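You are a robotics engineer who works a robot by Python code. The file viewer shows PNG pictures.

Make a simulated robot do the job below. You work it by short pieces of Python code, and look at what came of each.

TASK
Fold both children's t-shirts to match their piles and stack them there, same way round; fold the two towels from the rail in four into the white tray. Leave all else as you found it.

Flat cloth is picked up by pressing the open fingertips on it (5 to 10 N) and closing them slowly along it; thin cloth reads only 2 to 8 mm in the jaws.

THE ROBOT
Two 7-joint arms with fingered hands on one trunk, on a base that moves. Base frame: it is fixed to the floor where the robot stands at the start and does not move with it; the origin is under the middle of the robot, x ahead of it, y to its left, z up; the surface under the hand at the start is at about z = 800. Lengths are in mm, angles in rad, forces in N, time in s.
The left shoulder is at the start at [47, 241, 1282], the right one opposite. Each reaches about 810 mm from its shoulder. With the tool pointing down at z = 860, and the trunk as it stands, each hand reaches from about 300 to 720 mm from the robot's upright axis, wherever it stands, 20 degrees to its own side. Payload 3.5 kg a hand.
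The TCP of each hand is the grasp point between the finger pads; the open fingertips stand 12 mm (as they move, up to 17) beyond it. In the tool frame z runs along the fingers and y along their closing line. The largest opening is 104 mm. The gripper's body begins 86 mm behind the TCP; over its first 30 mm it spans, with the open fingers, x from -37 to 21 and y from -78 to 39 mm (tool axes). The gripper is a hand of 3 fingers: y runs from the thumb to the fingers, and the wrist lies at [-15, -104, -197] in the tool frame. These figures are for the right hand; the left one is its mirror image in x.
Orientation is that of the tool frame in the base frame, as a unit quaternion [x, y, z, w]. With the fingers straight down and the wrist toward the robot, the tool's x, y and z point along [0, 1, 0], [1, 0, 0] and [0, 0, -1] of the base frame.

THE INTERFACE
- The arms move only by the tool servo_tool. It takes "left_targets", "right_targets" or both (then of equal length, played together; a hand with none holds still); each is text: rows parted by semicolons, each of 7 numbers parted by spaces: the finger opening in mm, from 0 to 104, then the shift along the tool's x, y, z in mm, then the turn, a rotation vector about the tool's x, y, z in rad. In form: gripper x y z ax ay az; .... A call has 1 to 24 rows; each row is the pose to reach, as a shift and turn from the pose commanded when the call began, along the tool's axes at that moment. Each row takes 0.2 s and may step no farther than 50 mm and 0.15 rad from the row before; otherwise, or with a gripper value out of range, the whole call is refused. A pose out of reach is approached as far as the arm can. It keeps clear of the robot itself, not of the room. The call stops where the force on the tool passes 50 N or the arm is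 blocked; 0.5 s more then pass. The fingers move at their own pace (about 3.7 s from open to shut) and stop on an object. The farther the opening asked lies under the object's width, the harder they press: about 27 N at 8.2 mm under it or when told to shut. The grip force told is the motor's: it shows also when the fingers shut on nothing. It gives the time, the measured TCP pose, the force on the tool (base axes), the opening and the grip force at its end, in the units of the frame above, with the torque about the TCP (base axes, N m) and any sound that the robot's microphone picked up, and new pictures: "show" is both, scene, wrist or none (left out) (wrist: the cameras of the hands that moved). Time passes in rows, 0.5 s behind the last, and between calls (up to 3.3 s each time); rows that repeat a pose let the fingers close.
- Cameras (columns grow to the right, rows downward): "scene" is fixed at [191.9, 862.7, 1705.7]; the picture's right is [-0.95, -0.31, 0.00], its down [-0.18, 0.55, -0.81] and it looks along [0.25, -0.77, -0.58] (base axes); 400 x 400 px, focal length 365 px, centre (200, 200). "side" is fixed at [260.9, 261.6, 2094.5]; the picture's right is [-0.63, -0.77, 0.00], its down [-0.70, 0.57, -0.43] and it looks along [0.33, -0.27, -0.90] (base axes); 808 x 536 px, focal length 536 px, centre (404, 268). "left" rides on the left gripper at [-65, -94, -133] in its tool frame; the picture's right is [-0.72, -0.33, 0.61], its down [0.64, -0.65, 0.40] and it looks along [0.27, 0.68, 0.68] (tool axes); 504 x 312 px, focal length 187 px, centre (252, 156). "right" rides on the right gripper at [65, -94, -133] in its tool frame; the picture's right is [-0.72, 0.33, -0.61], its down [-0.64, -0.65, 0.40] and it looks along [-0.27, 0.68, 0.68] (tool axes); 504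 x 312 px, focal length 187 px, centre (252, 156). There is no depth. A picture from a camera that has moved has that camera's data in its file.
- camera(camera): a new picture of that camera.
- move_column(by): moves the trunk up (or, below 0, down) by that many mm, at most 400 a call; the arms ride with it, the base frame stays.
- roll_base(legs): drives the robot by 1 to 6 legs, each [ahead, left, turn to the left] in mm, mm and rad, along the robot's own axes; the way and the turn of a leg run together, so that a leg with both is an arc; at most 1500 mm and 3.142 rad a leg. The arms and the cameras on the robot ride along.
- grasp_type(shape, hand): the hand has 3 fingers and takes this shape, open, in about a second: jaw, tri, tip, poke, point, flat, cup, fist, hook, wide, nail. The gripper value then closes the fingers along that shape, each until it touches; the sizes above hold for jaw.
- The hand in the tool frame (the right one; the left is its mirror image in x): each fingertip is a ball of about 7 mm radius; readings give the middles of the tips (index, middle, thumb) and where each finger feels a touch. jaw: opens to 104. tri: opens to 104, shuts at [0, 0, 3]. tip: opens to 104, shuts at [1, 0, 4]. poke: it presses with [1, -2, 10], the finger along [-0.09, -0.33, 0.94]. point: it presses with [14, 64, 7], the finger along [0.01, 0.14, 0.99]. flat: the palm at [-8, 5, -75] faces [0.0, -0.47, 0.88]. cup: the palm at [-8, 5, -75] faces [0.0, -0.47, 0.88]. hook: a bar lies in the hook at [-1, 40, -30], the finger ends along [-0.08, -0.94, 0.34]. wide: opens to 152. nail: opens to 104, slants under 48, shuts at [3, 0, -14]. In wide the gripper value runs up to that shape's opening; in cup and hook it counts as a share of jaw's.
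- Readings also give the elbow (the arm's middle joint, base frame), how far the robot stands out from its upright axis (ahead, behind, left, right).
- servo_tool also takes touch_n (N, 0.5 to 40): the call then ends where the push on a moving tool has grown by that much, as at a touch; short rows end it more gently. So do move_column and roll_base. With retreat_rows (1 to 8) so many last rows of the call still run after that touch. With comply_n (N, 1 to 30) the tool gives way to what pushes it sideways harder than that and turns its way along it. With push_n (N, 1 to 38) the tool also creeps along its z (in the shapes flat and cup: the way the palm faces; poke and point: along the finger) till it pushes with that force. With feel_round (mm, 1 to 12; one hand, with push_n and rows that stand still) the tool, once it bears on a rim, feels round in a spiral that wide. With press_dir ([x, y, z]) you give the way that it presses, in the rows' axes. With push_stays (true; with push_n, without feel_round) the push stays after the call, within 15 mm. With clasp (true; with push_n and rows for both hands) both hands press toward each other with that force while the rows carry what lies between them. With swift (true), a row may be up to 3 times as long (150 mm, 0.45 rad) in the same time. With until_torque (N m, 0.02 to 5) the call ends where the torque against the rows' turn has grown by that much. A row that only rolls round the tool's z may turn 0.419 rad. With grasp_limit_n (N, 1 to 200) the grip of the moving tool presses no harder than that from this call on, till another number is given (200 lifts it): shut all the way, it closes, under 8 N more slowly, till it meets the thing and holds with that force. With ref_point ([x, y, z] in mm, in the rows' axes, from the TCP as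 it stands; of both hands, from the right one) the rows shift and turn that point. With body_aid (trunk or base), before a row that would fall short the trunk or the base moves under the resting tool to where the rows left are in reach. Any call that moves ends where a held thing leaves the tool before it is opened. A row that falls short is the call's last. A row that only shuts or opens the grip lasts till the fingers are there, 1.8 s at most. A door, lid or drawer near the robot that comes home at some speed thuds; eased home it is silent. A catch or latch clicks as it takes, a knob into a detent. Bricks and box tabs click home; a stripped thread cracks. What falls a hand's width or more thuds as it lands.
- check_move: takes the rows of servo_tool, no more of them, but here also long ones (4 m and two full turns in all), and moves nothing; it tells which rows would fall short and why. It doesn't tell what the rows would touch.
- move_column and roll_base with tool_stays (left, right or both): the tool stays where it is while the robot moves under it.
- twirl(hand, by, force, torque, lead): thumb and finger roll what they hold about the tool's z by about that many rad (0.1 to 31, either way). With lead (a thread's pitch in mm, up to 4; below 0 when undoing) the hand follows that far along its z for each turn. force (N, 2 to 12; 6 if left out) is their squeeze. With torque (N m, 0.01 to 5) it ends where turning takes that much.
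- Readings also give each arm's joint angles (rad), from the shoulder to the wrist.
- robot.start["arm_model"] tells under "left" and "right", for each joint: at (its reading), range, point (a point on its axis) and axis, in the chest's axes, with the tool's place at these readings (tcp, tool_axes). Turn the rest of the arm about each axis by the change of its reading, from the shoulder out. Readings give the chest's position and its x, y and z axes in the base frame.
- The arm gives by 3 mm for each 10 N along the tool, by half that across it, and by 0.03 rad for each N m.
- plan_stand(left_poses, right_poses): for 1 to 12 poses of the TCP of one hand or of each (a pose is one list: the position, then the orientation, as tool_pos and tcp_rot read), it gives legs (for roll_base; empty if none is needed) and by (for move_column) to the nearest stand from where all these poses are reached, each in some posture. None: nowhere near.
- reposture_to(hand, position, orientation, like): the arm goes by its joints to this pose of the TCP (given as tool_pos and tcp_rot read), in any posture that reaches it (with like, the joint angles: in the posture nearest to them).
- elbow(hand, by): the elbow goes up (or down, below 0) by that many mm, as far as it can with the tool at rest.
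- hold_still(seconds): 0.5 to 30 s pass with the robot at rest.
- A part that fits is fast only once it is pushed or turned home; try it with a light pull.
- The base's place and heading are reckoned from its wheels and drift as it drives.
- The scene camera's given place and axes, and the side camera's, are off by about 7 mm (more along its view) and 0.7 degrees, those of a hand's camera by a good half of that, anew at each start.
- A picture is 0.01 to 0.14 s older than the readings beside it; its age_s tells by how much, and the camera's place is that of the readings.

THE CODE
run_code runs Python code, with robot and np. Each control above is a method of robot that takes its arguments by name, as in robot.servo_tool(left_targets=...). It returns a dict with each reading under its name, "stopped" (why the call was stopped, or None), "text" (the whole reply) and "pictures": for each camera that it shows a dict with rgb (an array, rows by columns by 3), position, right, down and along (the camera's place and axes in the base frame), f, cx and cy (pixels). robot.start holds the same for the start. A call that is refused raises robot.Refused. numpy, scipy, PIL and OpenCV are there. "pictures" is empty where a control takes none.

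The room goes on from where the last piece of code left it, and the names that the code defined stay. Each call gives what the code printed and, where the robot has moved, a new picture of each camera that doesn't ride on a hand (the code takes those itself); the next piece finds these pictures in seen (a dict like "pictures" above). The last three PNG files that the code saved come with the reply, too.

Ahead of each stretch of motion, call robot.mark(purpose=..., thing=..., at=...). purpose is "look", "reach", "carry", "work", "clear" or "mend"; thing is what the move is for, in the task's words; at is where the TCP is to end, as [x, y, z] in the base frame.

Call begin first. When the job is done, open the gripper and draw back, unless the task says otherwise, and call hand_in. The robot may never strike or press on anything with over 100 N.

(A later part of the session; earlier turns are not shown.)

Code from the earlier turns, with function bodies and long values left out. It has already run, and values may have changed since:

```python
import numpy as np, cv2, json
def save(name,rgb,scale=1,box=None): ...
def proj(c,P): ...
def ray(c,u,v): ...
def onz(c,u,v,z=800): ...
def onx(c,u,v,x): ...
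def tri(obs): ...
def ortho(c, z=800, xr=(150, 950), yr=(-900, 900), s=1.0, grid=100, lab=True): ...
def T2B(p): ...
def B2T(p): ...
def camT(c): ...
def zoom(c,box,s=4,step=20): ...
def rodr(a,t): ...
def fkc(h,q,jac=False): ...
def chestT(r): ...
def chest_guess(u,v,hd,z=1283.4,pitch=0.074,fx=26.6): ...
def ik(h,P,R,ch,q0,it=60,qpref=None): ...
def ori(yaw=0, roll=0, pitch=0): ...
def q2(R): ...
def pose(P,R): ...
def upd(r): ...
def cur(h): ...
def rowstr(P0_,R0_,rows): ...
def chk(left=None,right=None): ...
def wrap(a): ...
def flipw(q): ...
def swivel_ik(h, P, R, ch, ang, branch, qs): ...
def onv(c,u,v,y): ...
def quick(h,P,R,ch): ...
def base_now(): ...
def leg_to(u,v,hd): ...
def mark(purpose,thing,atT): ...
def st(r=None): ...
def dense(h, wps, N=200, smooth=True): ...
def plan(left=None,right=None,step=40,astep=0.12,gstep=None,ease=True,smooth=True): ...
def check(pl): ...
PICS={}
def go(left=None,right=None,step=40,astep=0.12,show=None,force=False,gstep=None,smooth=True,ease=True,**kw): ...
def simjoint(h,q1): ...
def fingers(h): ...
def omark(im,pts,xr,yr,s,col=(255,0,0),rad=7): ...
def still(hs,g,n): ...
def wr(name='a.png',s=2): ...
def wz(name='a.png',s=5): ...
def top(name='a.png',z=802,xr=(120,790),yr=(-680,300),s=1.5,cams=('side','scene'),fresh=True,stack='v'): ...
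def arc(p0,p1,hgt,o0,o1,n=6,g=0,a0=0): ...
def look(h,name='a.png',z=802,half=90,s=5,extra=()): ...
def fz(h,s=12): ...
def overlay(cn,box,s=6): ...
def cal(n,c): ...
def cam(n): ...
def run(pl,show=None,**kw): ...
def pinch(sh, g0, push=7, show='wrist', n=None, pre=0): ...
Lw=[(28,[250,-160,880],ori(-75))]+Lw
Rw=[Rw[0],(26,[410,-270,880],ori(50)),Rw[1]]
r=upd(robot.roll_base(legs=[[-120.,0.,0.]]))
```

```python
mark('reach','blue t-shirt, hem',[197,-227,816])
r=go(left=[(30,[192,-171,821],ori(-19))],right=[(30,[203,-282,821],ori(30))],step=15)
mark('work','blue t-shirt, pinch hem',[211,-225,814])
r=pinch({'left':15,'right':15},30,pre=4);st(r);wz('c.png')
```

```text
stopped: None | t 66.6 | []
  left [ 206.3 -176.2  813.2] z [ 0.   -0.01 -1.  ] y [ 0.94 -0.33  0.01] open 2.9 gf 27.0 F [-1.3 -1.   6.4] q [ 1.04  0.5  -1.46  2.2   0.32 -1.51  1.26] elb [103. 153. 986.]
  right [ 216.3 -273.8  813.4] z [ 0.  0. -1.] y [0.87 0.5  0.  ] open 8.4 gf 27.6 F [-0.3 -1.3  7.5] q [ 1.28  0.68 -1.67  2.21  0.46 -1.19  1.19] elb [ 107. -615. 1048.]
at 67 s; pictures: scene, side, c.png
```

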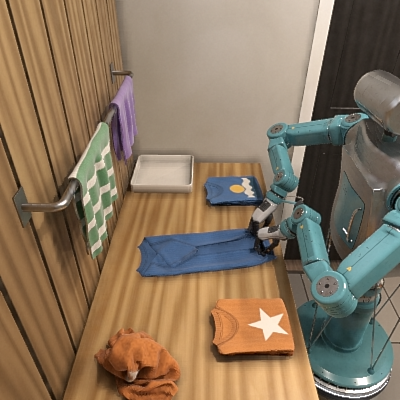

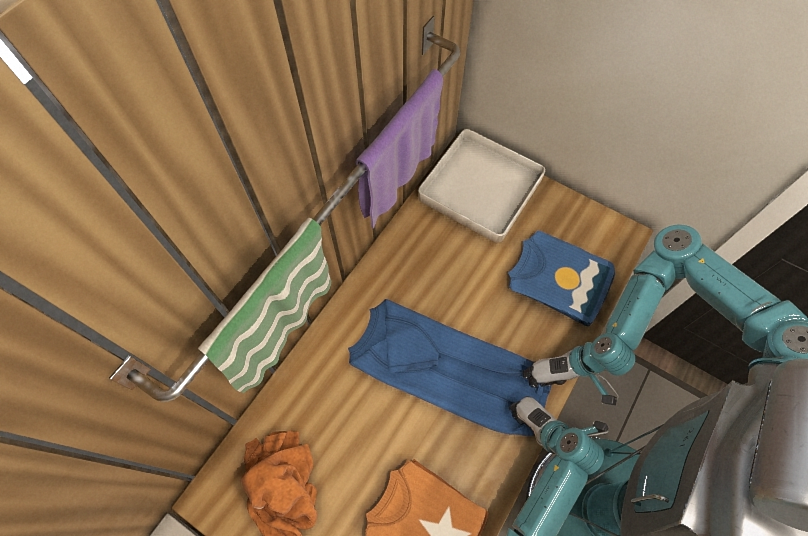

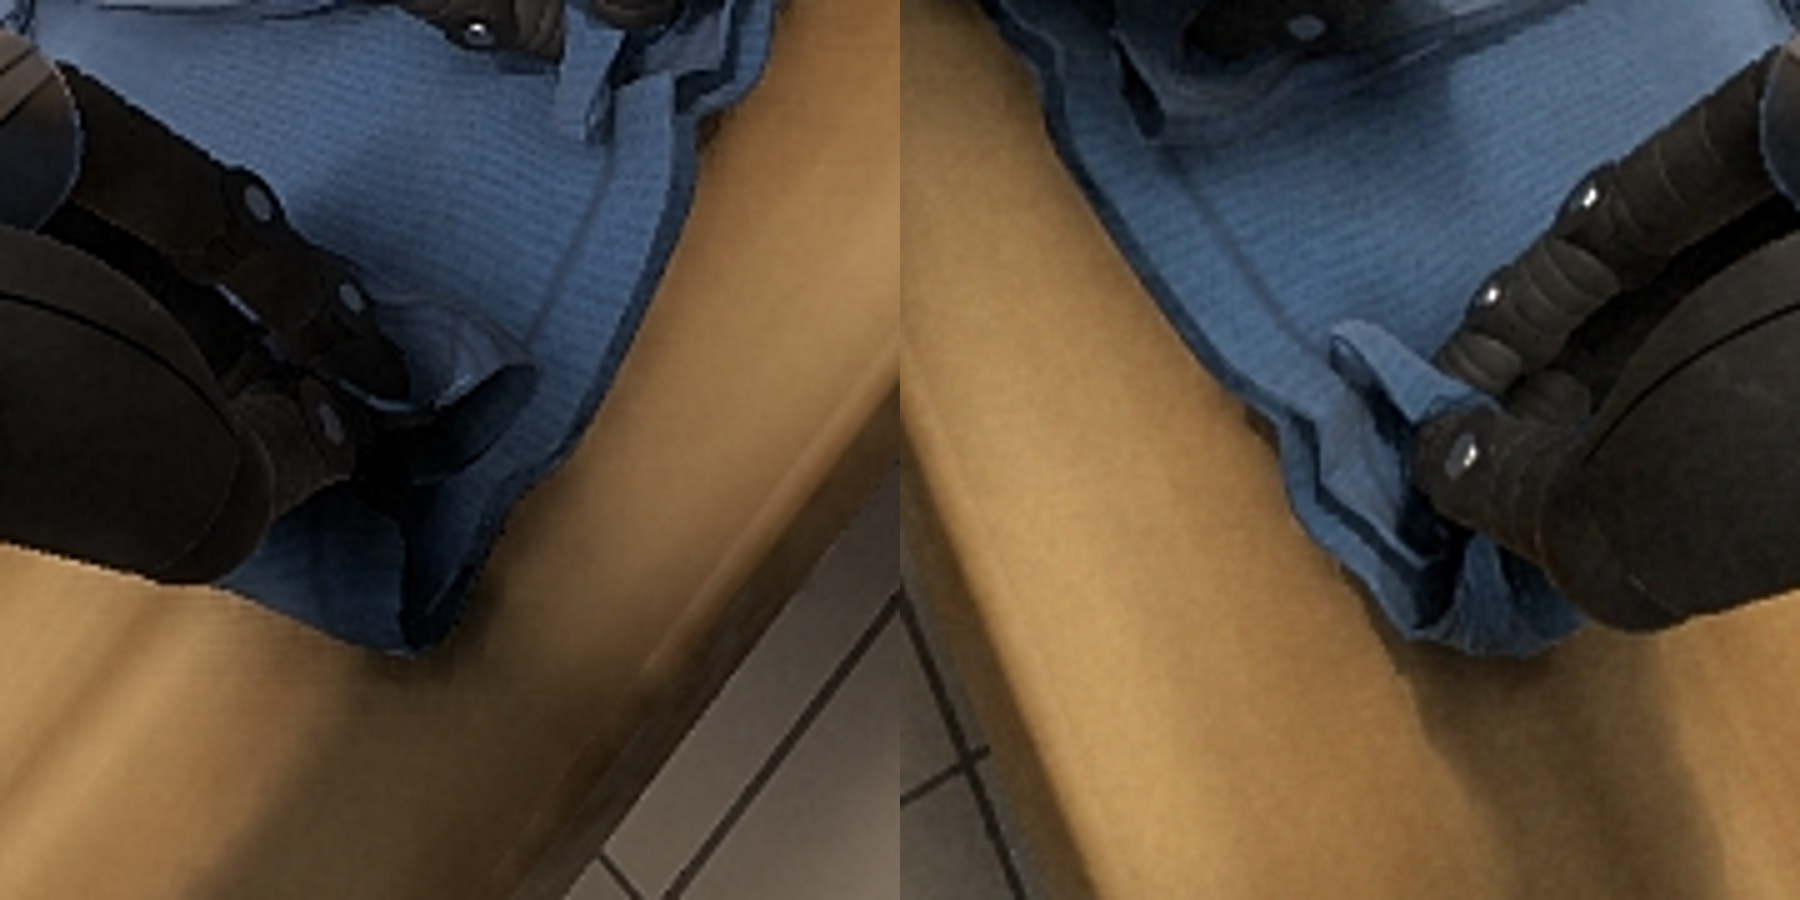

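```python
def gam(c,g=0.6): return dict(c,rgb=np.clip((np.asarray(c['rgb'])/255.)**g*255,0,255))
save('a.png',np.hstack([zoom(gam(PICS['left']),(230,150,330,250),9,0),zoom(gam(PICS['right']),(174,150,274,250),9,0)]))
save('b.png',np.hstack([zoom(gam(PICS['left']),(260,70,380,170),7.5,0),zoom(gam(PICS['right']),(124,70,244,170),7.5,0)]))
print(fingers('left'),fingers('right'))
```

```text
[[ 207.65 -188.63  810.69]
 [ 214.29 -167.75  810.87]
 [ 207.88 -177.56  815.32]] [[ 222.32 -266.29  810.14]
 [ 229.1  -279.81  811.04]
 [ 210.01 -276.99  813.77]]
at 67 s; pictures: a.png, b.png
```

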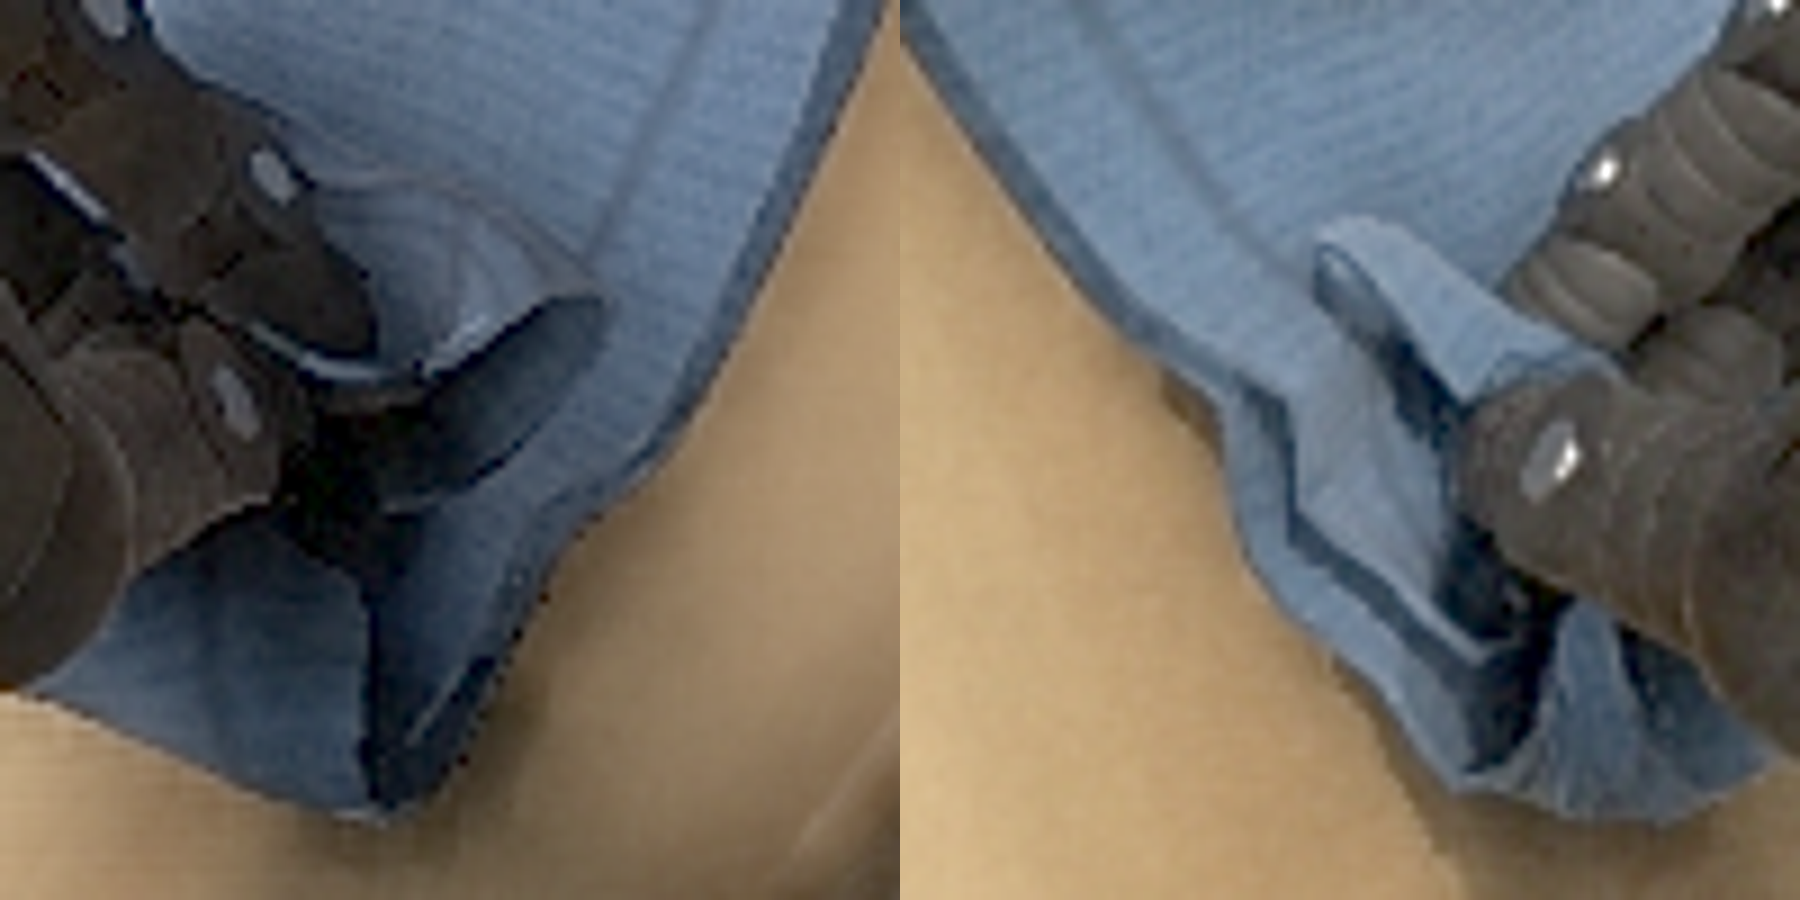

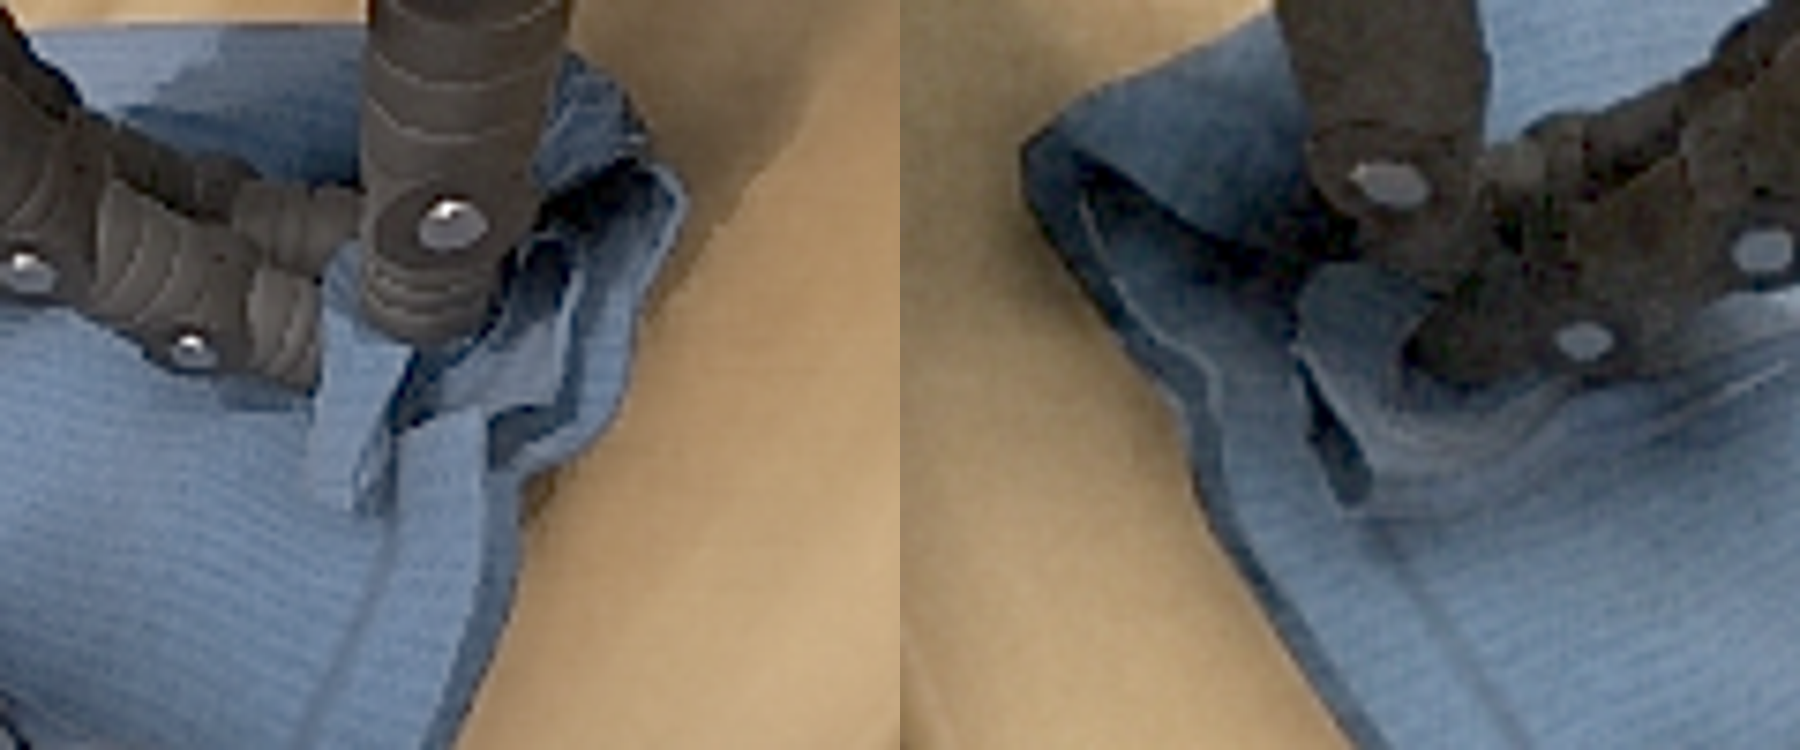

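```python
mark('mend','blue t-shirt, hem corners',[198,-222,835])
Lw=[(30,[193,-171,821],ori(-19)),(34,[190,-160,842],ori(-13)),(34,[190,-141,836],ori(-5))]
Rw=[(30,[204,-281,821],ori(30)),(34,[204,-290,842],ori(24)),(34,[205,-304,836],ori(17))]
r=go(left=Lw,right=Rw,step=20,gstep=6,show='wrist');st(r)
save('a.png',np.hstack([look('left',half=60,s=7),look('right',half=60,s=7)]));wz('c.png')
```

```text
!! right off by 4.0
stopped: None | t 70.1 | []
  left [ 189.7 -141.3  833.8] z [-0.    0.01 -1.  ] y [ 1.   -0.09 -0.  ] open 35.1 gf 0.0 F [-0.2 -0.3 -0.3] q [ 1.    0.52 -1.41  2.33  0.28 -1.8   1.43] elb [ 95. 155. 978.]
  right [ 204.7 -305.   832.1] z [-0.01  0.   -1.  ] y [ 0.96  0.29 -0.01] open 34.4 gf 0.0 F [-0.1  0.6 -0.1] q [ 1.25  0.73 -1.61  2.34  0.43 -1.41  1.37] elb [  96. -630. 1046.]
at 70 s; pictures: scene, side, a.png, c.png
```

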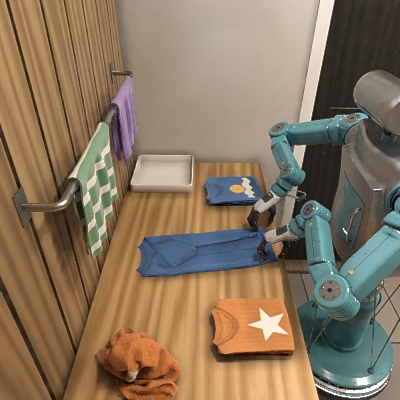

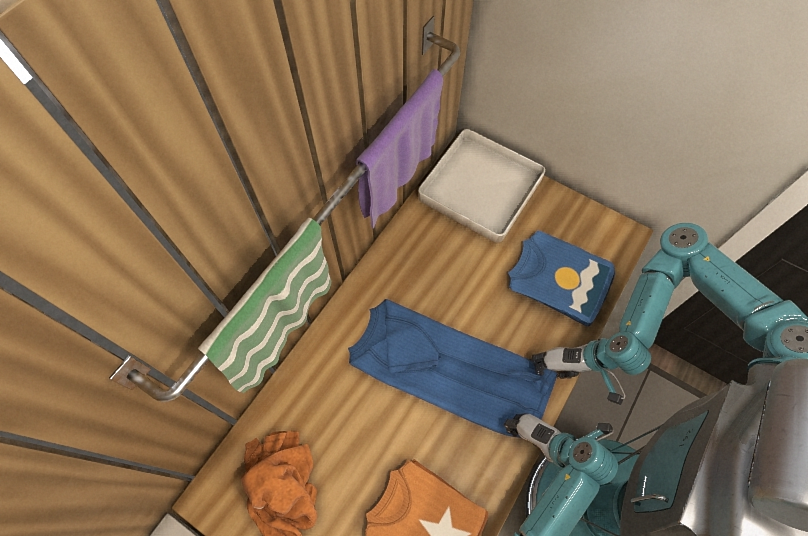

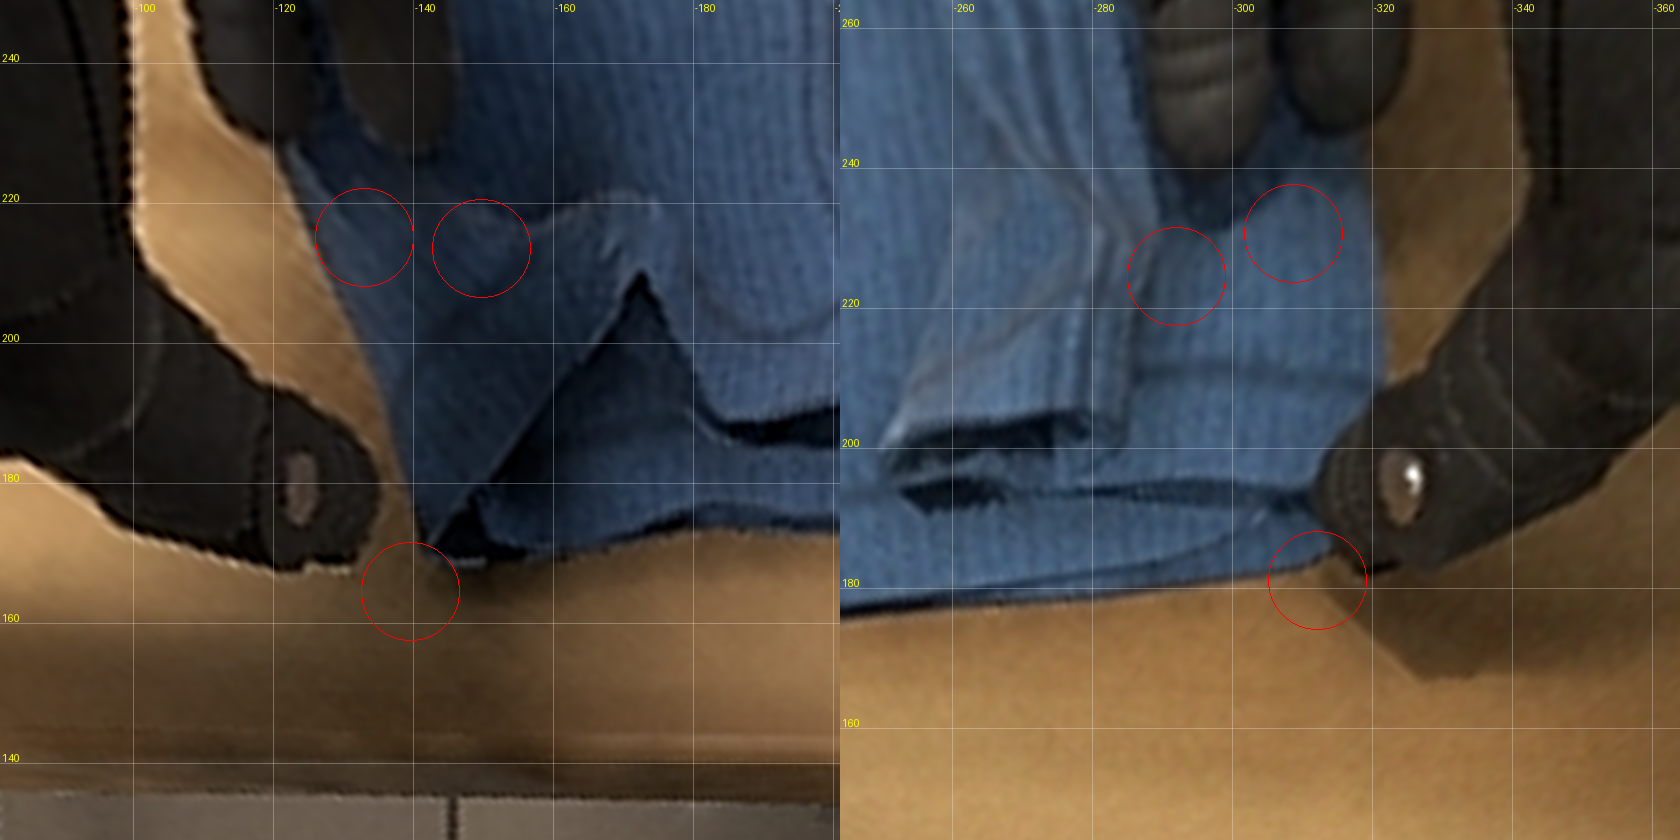

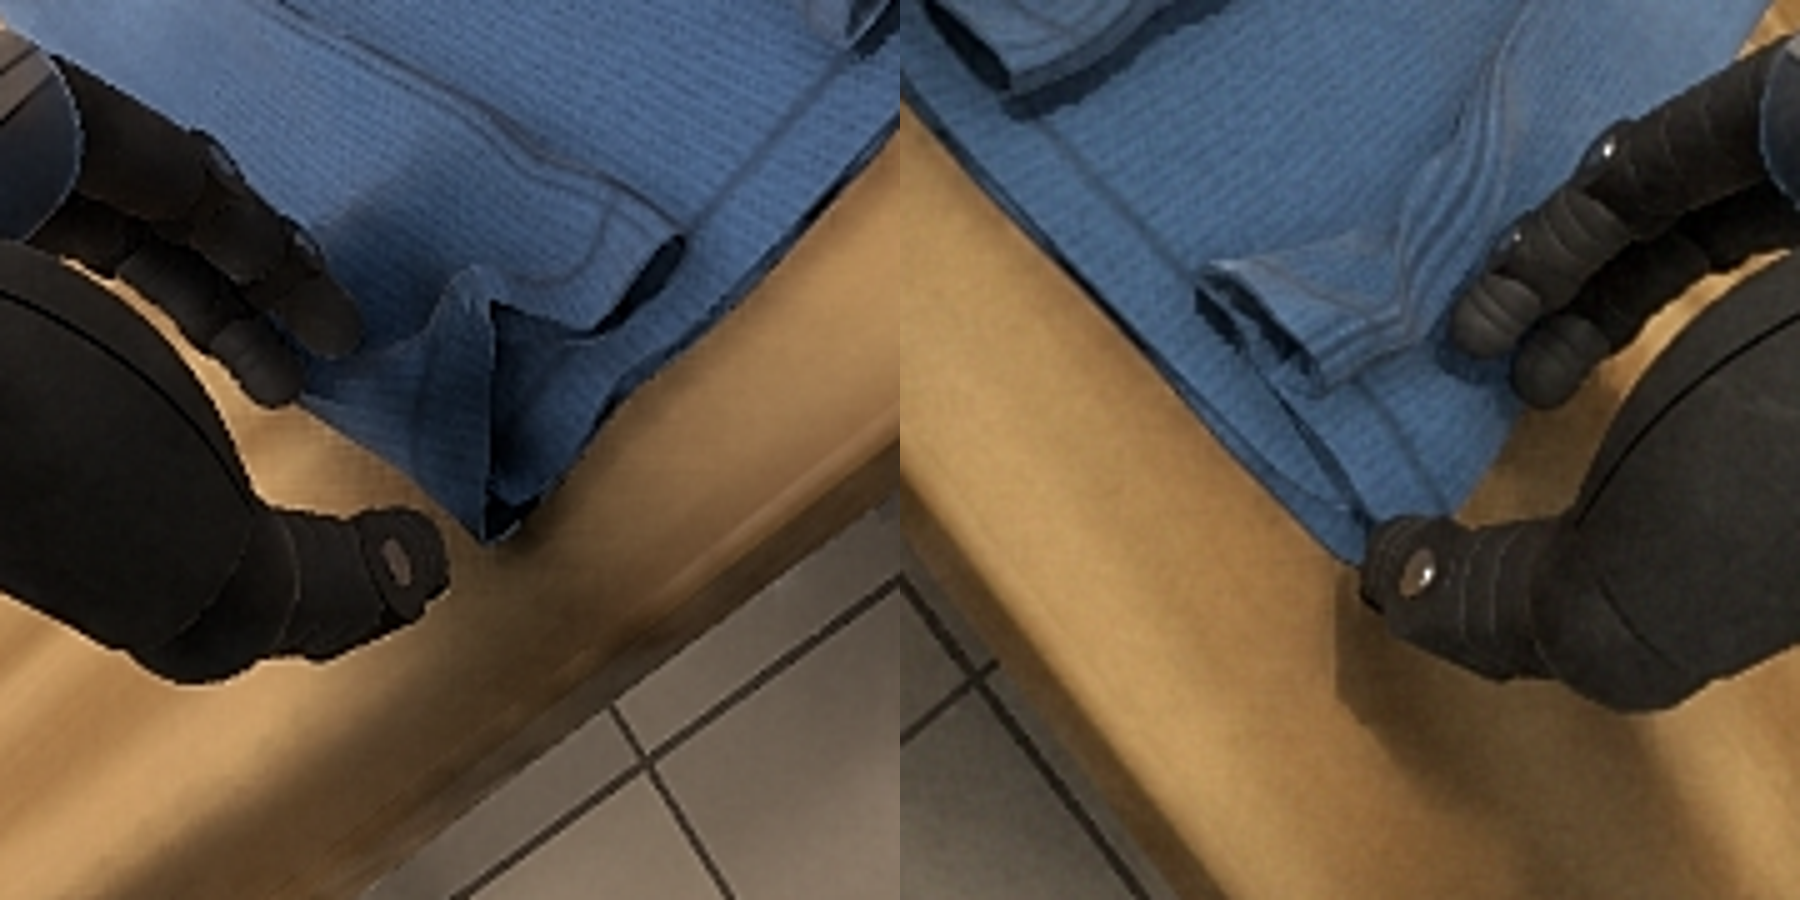

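```python
mark('mend','blue t-shirt, hem corners',[207,-226,815])
r=go(left=[(34,[200,-145,821],ori(2))],right=[(34,[214,-306,821],ori(13))],step=15)
mark('work','blue t-shirt, pinch hem corners',[222,-224,814])
r=pinch({'left':15,'right':15},34,pre=4,push=8);st(r)
save('c.png',np.hstack([zoom(gam(PICS['left'],.75),(210,130,330,250),7.5,0),zoom(gam(PICS['right'],.75),(174,130,294,250),7.5,0)]))
```

```text
stopped: None | t 74.3 | []
  left [ 213.5 -145.5  813.5] z [ 0.   -0.01 -1.  ] y [1.   0.03 0.  ] open 8.2 gf 27.0 F [-2.4 -1.   9. ] q [ 0.98  0.47 -1.41  2.19  0.25 -1.76  1.5 ] elb [ 95. 144. 972.]
  right [ 228.1 -301.6  813.8] z [ 0.  0. -1.] y [0.97 0.23 0.01] open 7.9 gf 27.2 F [-2.   1.1  7. ] q [ 1.22  0.68 -1.6   2.22  0.4  -1.39  1.39] elb [  99. -618. 1035.]
at 75 s; pictures: scene, side, c.png
```

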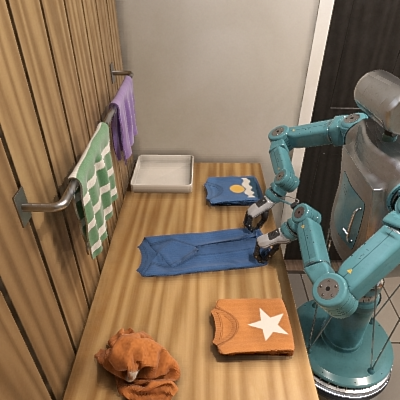

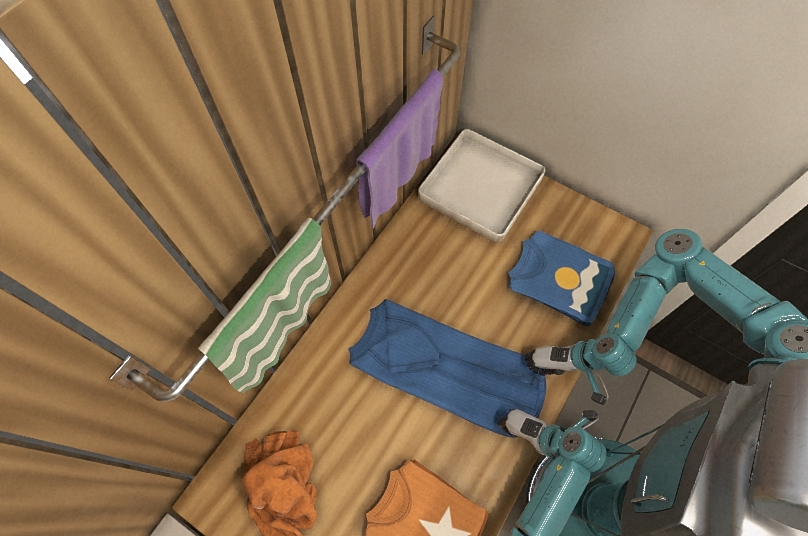

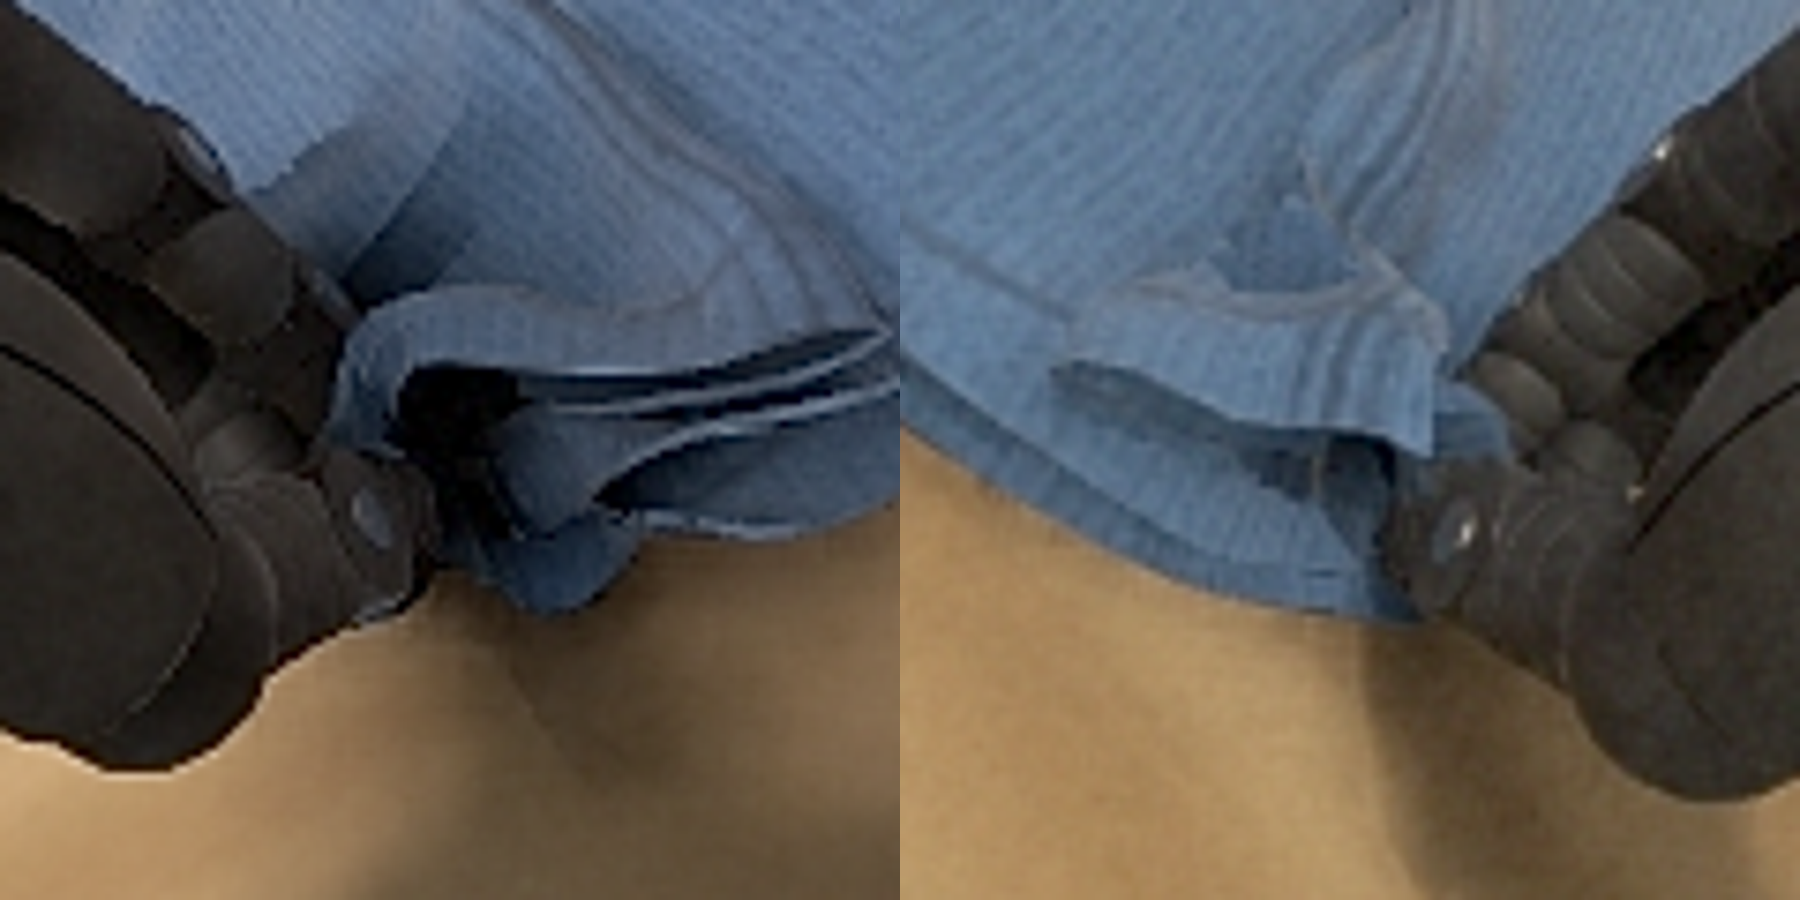

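```python
def pair(c,ang,w,z,toe=10,pitch=0,g=0,dz=0):
    a=np.radians(ang);n=np.array([-np.sin(a),np.cos(a),0]);c=np.array([c[0],c[1],z],float)
    return (g,c+n*w/2+[0,0,dz],ori(ang-toe,0,pitch)),(g,c-n*w/2,ori(ang+toe,0,pitch))
def gopair(ws,**kw): return go(left=[w[0] for w in ws],right=[w[1] for w in ws],**kw)
mark('work','blue t-shirt, fold hem up to the collar',[235,-222,1020])
r=gopair([pair((221,-223.5),6,160,870,9),pair((222,-223),7,163,950,11),pair((240,-221),7.5,164,1020,12)],step=25,show='wrist');st(r)
wr('b.png');top(yr=(-560,160),s=1.25,stack='h')
```

```text
!! left off by 4.3
stopped: None | t 77.1 | []
  left [ 230.9 -139.8 1016. ] z [-0.  0. -1.] y [ 1.   -0.08 -0.  ] open 1.8 gf 27.1 F [-0.1 -0.2 -0.3] q [ 1.61  0.49 -1.24  2.3   1.   -1.89  1.53] elb [ 165.  148. 1135.]
  right [ 252.1 -301.9 1016.4] z [-0. -0. -1.] y [ 0.94  0.33 -0.  ] open 1.5 gf 26.7 F [-0.1  0.7 -0.5] q [ 1.64  0.69 -1.26  2.27  1.07 -1.57  1.17] elb [ 131. -620. 1146.]
at 79 s; pictures: scene, side, b.png, a.png
```

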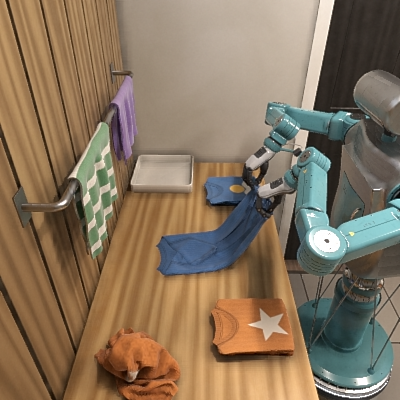

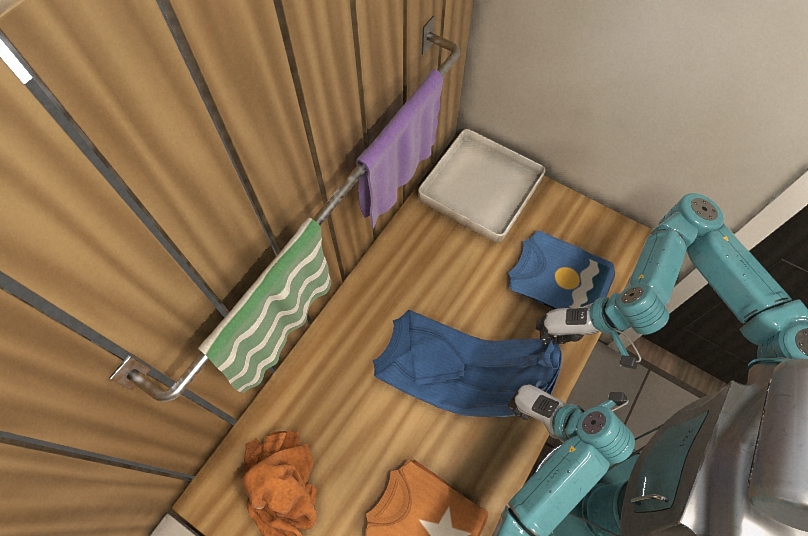

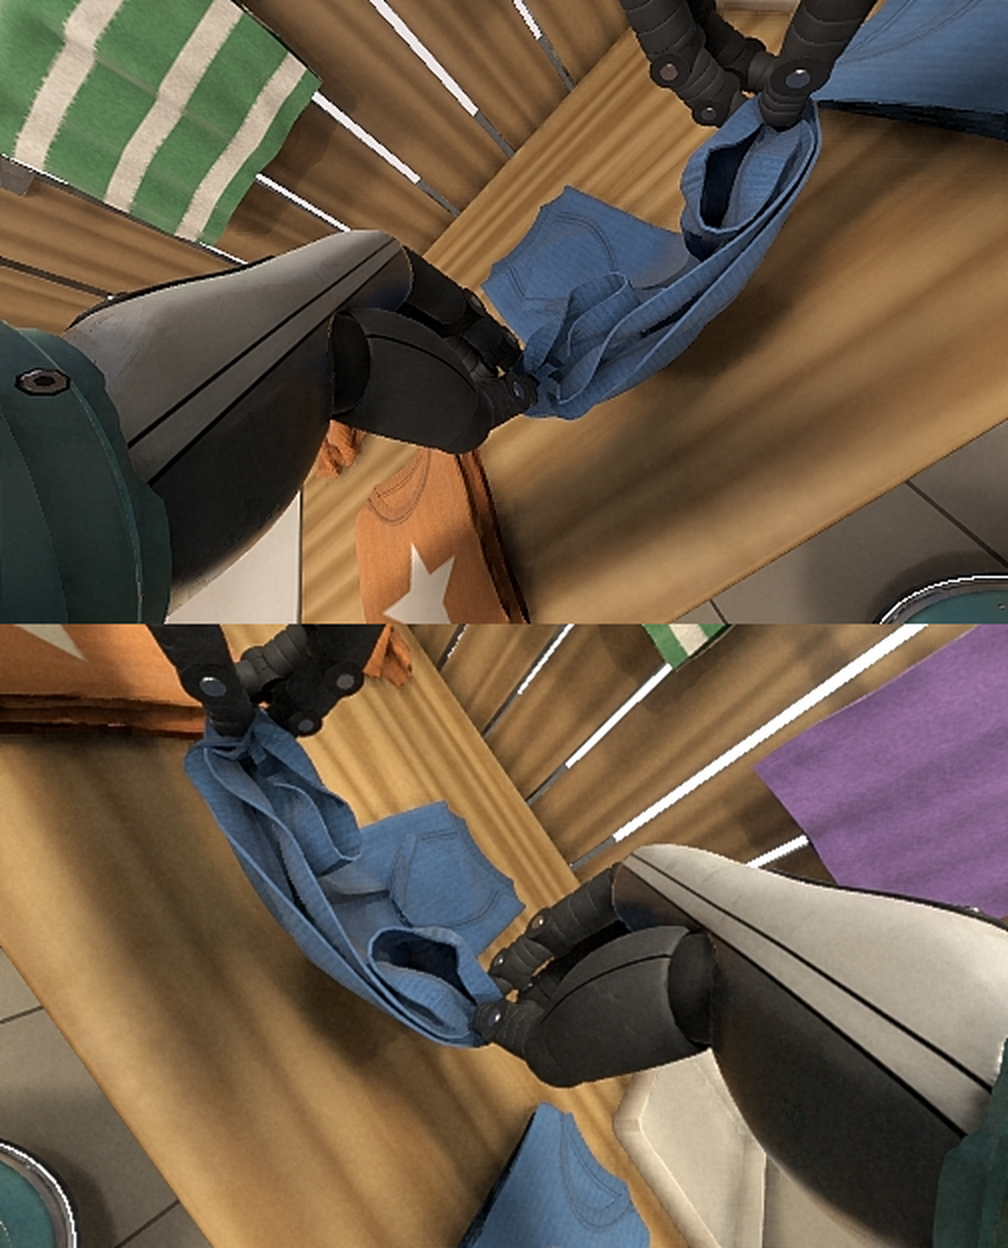

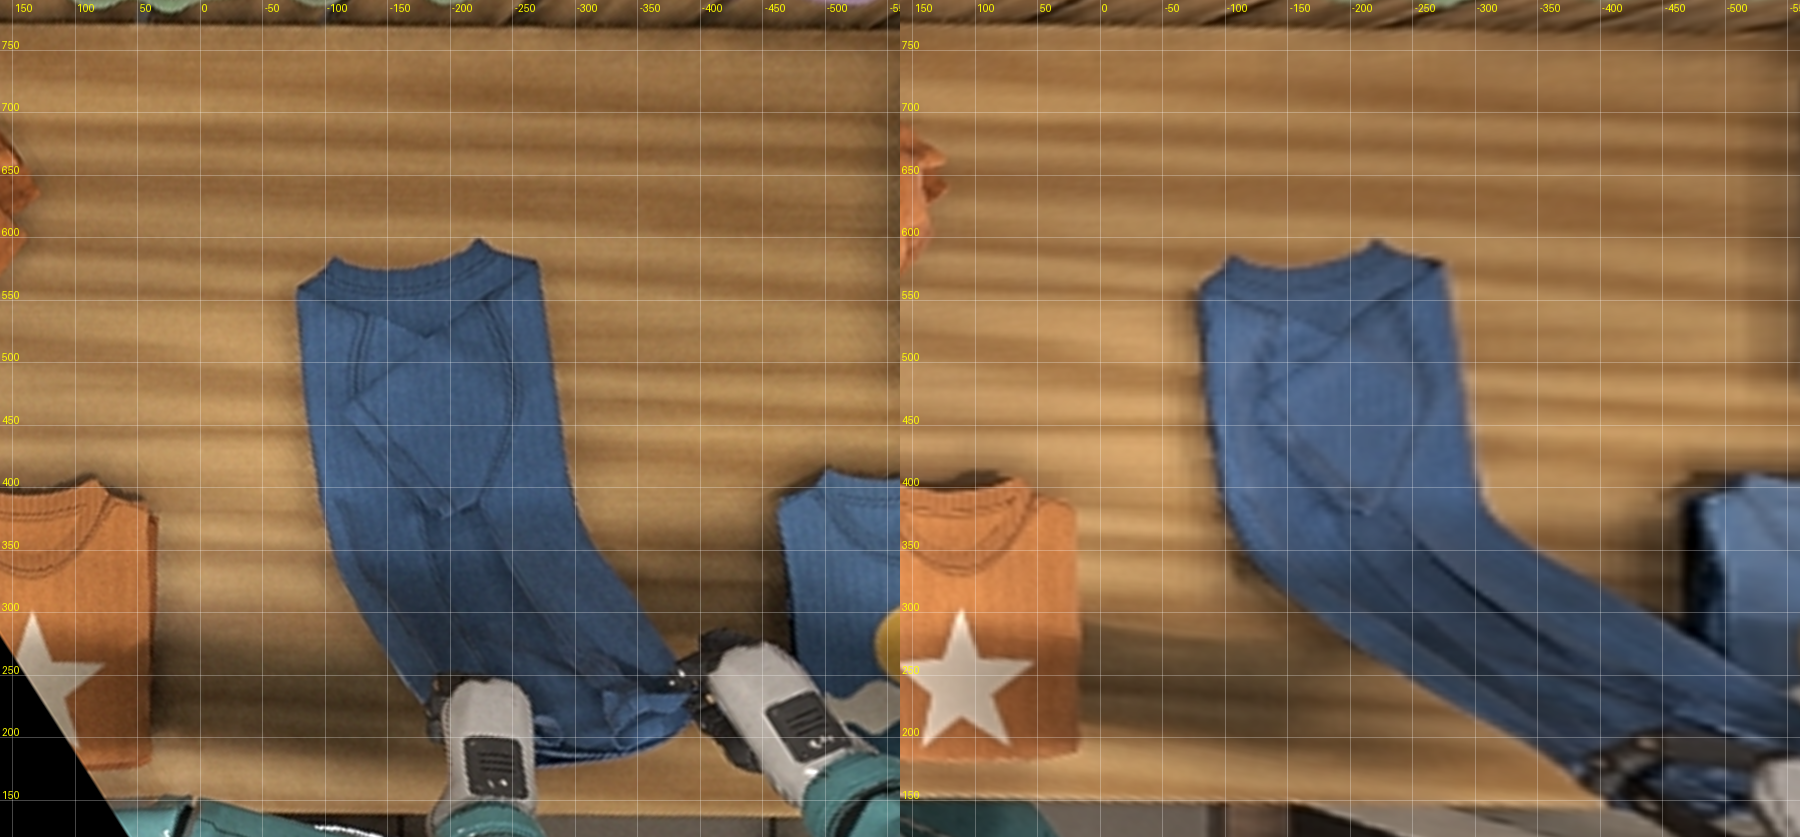

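```python
r=gopair([pair((215,-224),7.5,166,1058,14)],step=25)
a=ortho(cam('side'),z=804,xr=(120,700),yr=(-420,40),s=1.6,grid=50)
r=gopair([pair((300,-213),7.5,168,1020,12),pair((380,-202),7.5,168,940,11,-6)],step=28,show='wrist');st(r)
save('a.png',np.hstack([a,ortho(cam('side'),z=804,xr=(120,700),yr=(-420,40),s=1.6,grid=50)]))
wr('b.png')
```

```text
stopped: None | t 82.6 | []
  left [ 368.6 -118.5  939.9] z [-0.1   0.   -0.99] y [ 0.99 -0.06 -0.1 ] open 0.0 gf 27.0 F [-0.6 -0.1 -0.3] q [ 1.66  0.51 -1.51  1.72  1.01 -1.39  1.2 ] elb [ 163.  153. 1140.]
  right [ 390.6 -285.1  939.5] z [-0.1  -0.04 -0.99] y [ 0.94  0.32 -0.11] open 1.4 gf 26.8 F [-0.4  0.8 -0.2] q [ 1.54  0.45 -1.34  1.56  1.02 -1.32  0.76] elb [ 161. -555. 1112.]
at 83 s; pictures: scene, side, a.png, b.png
```

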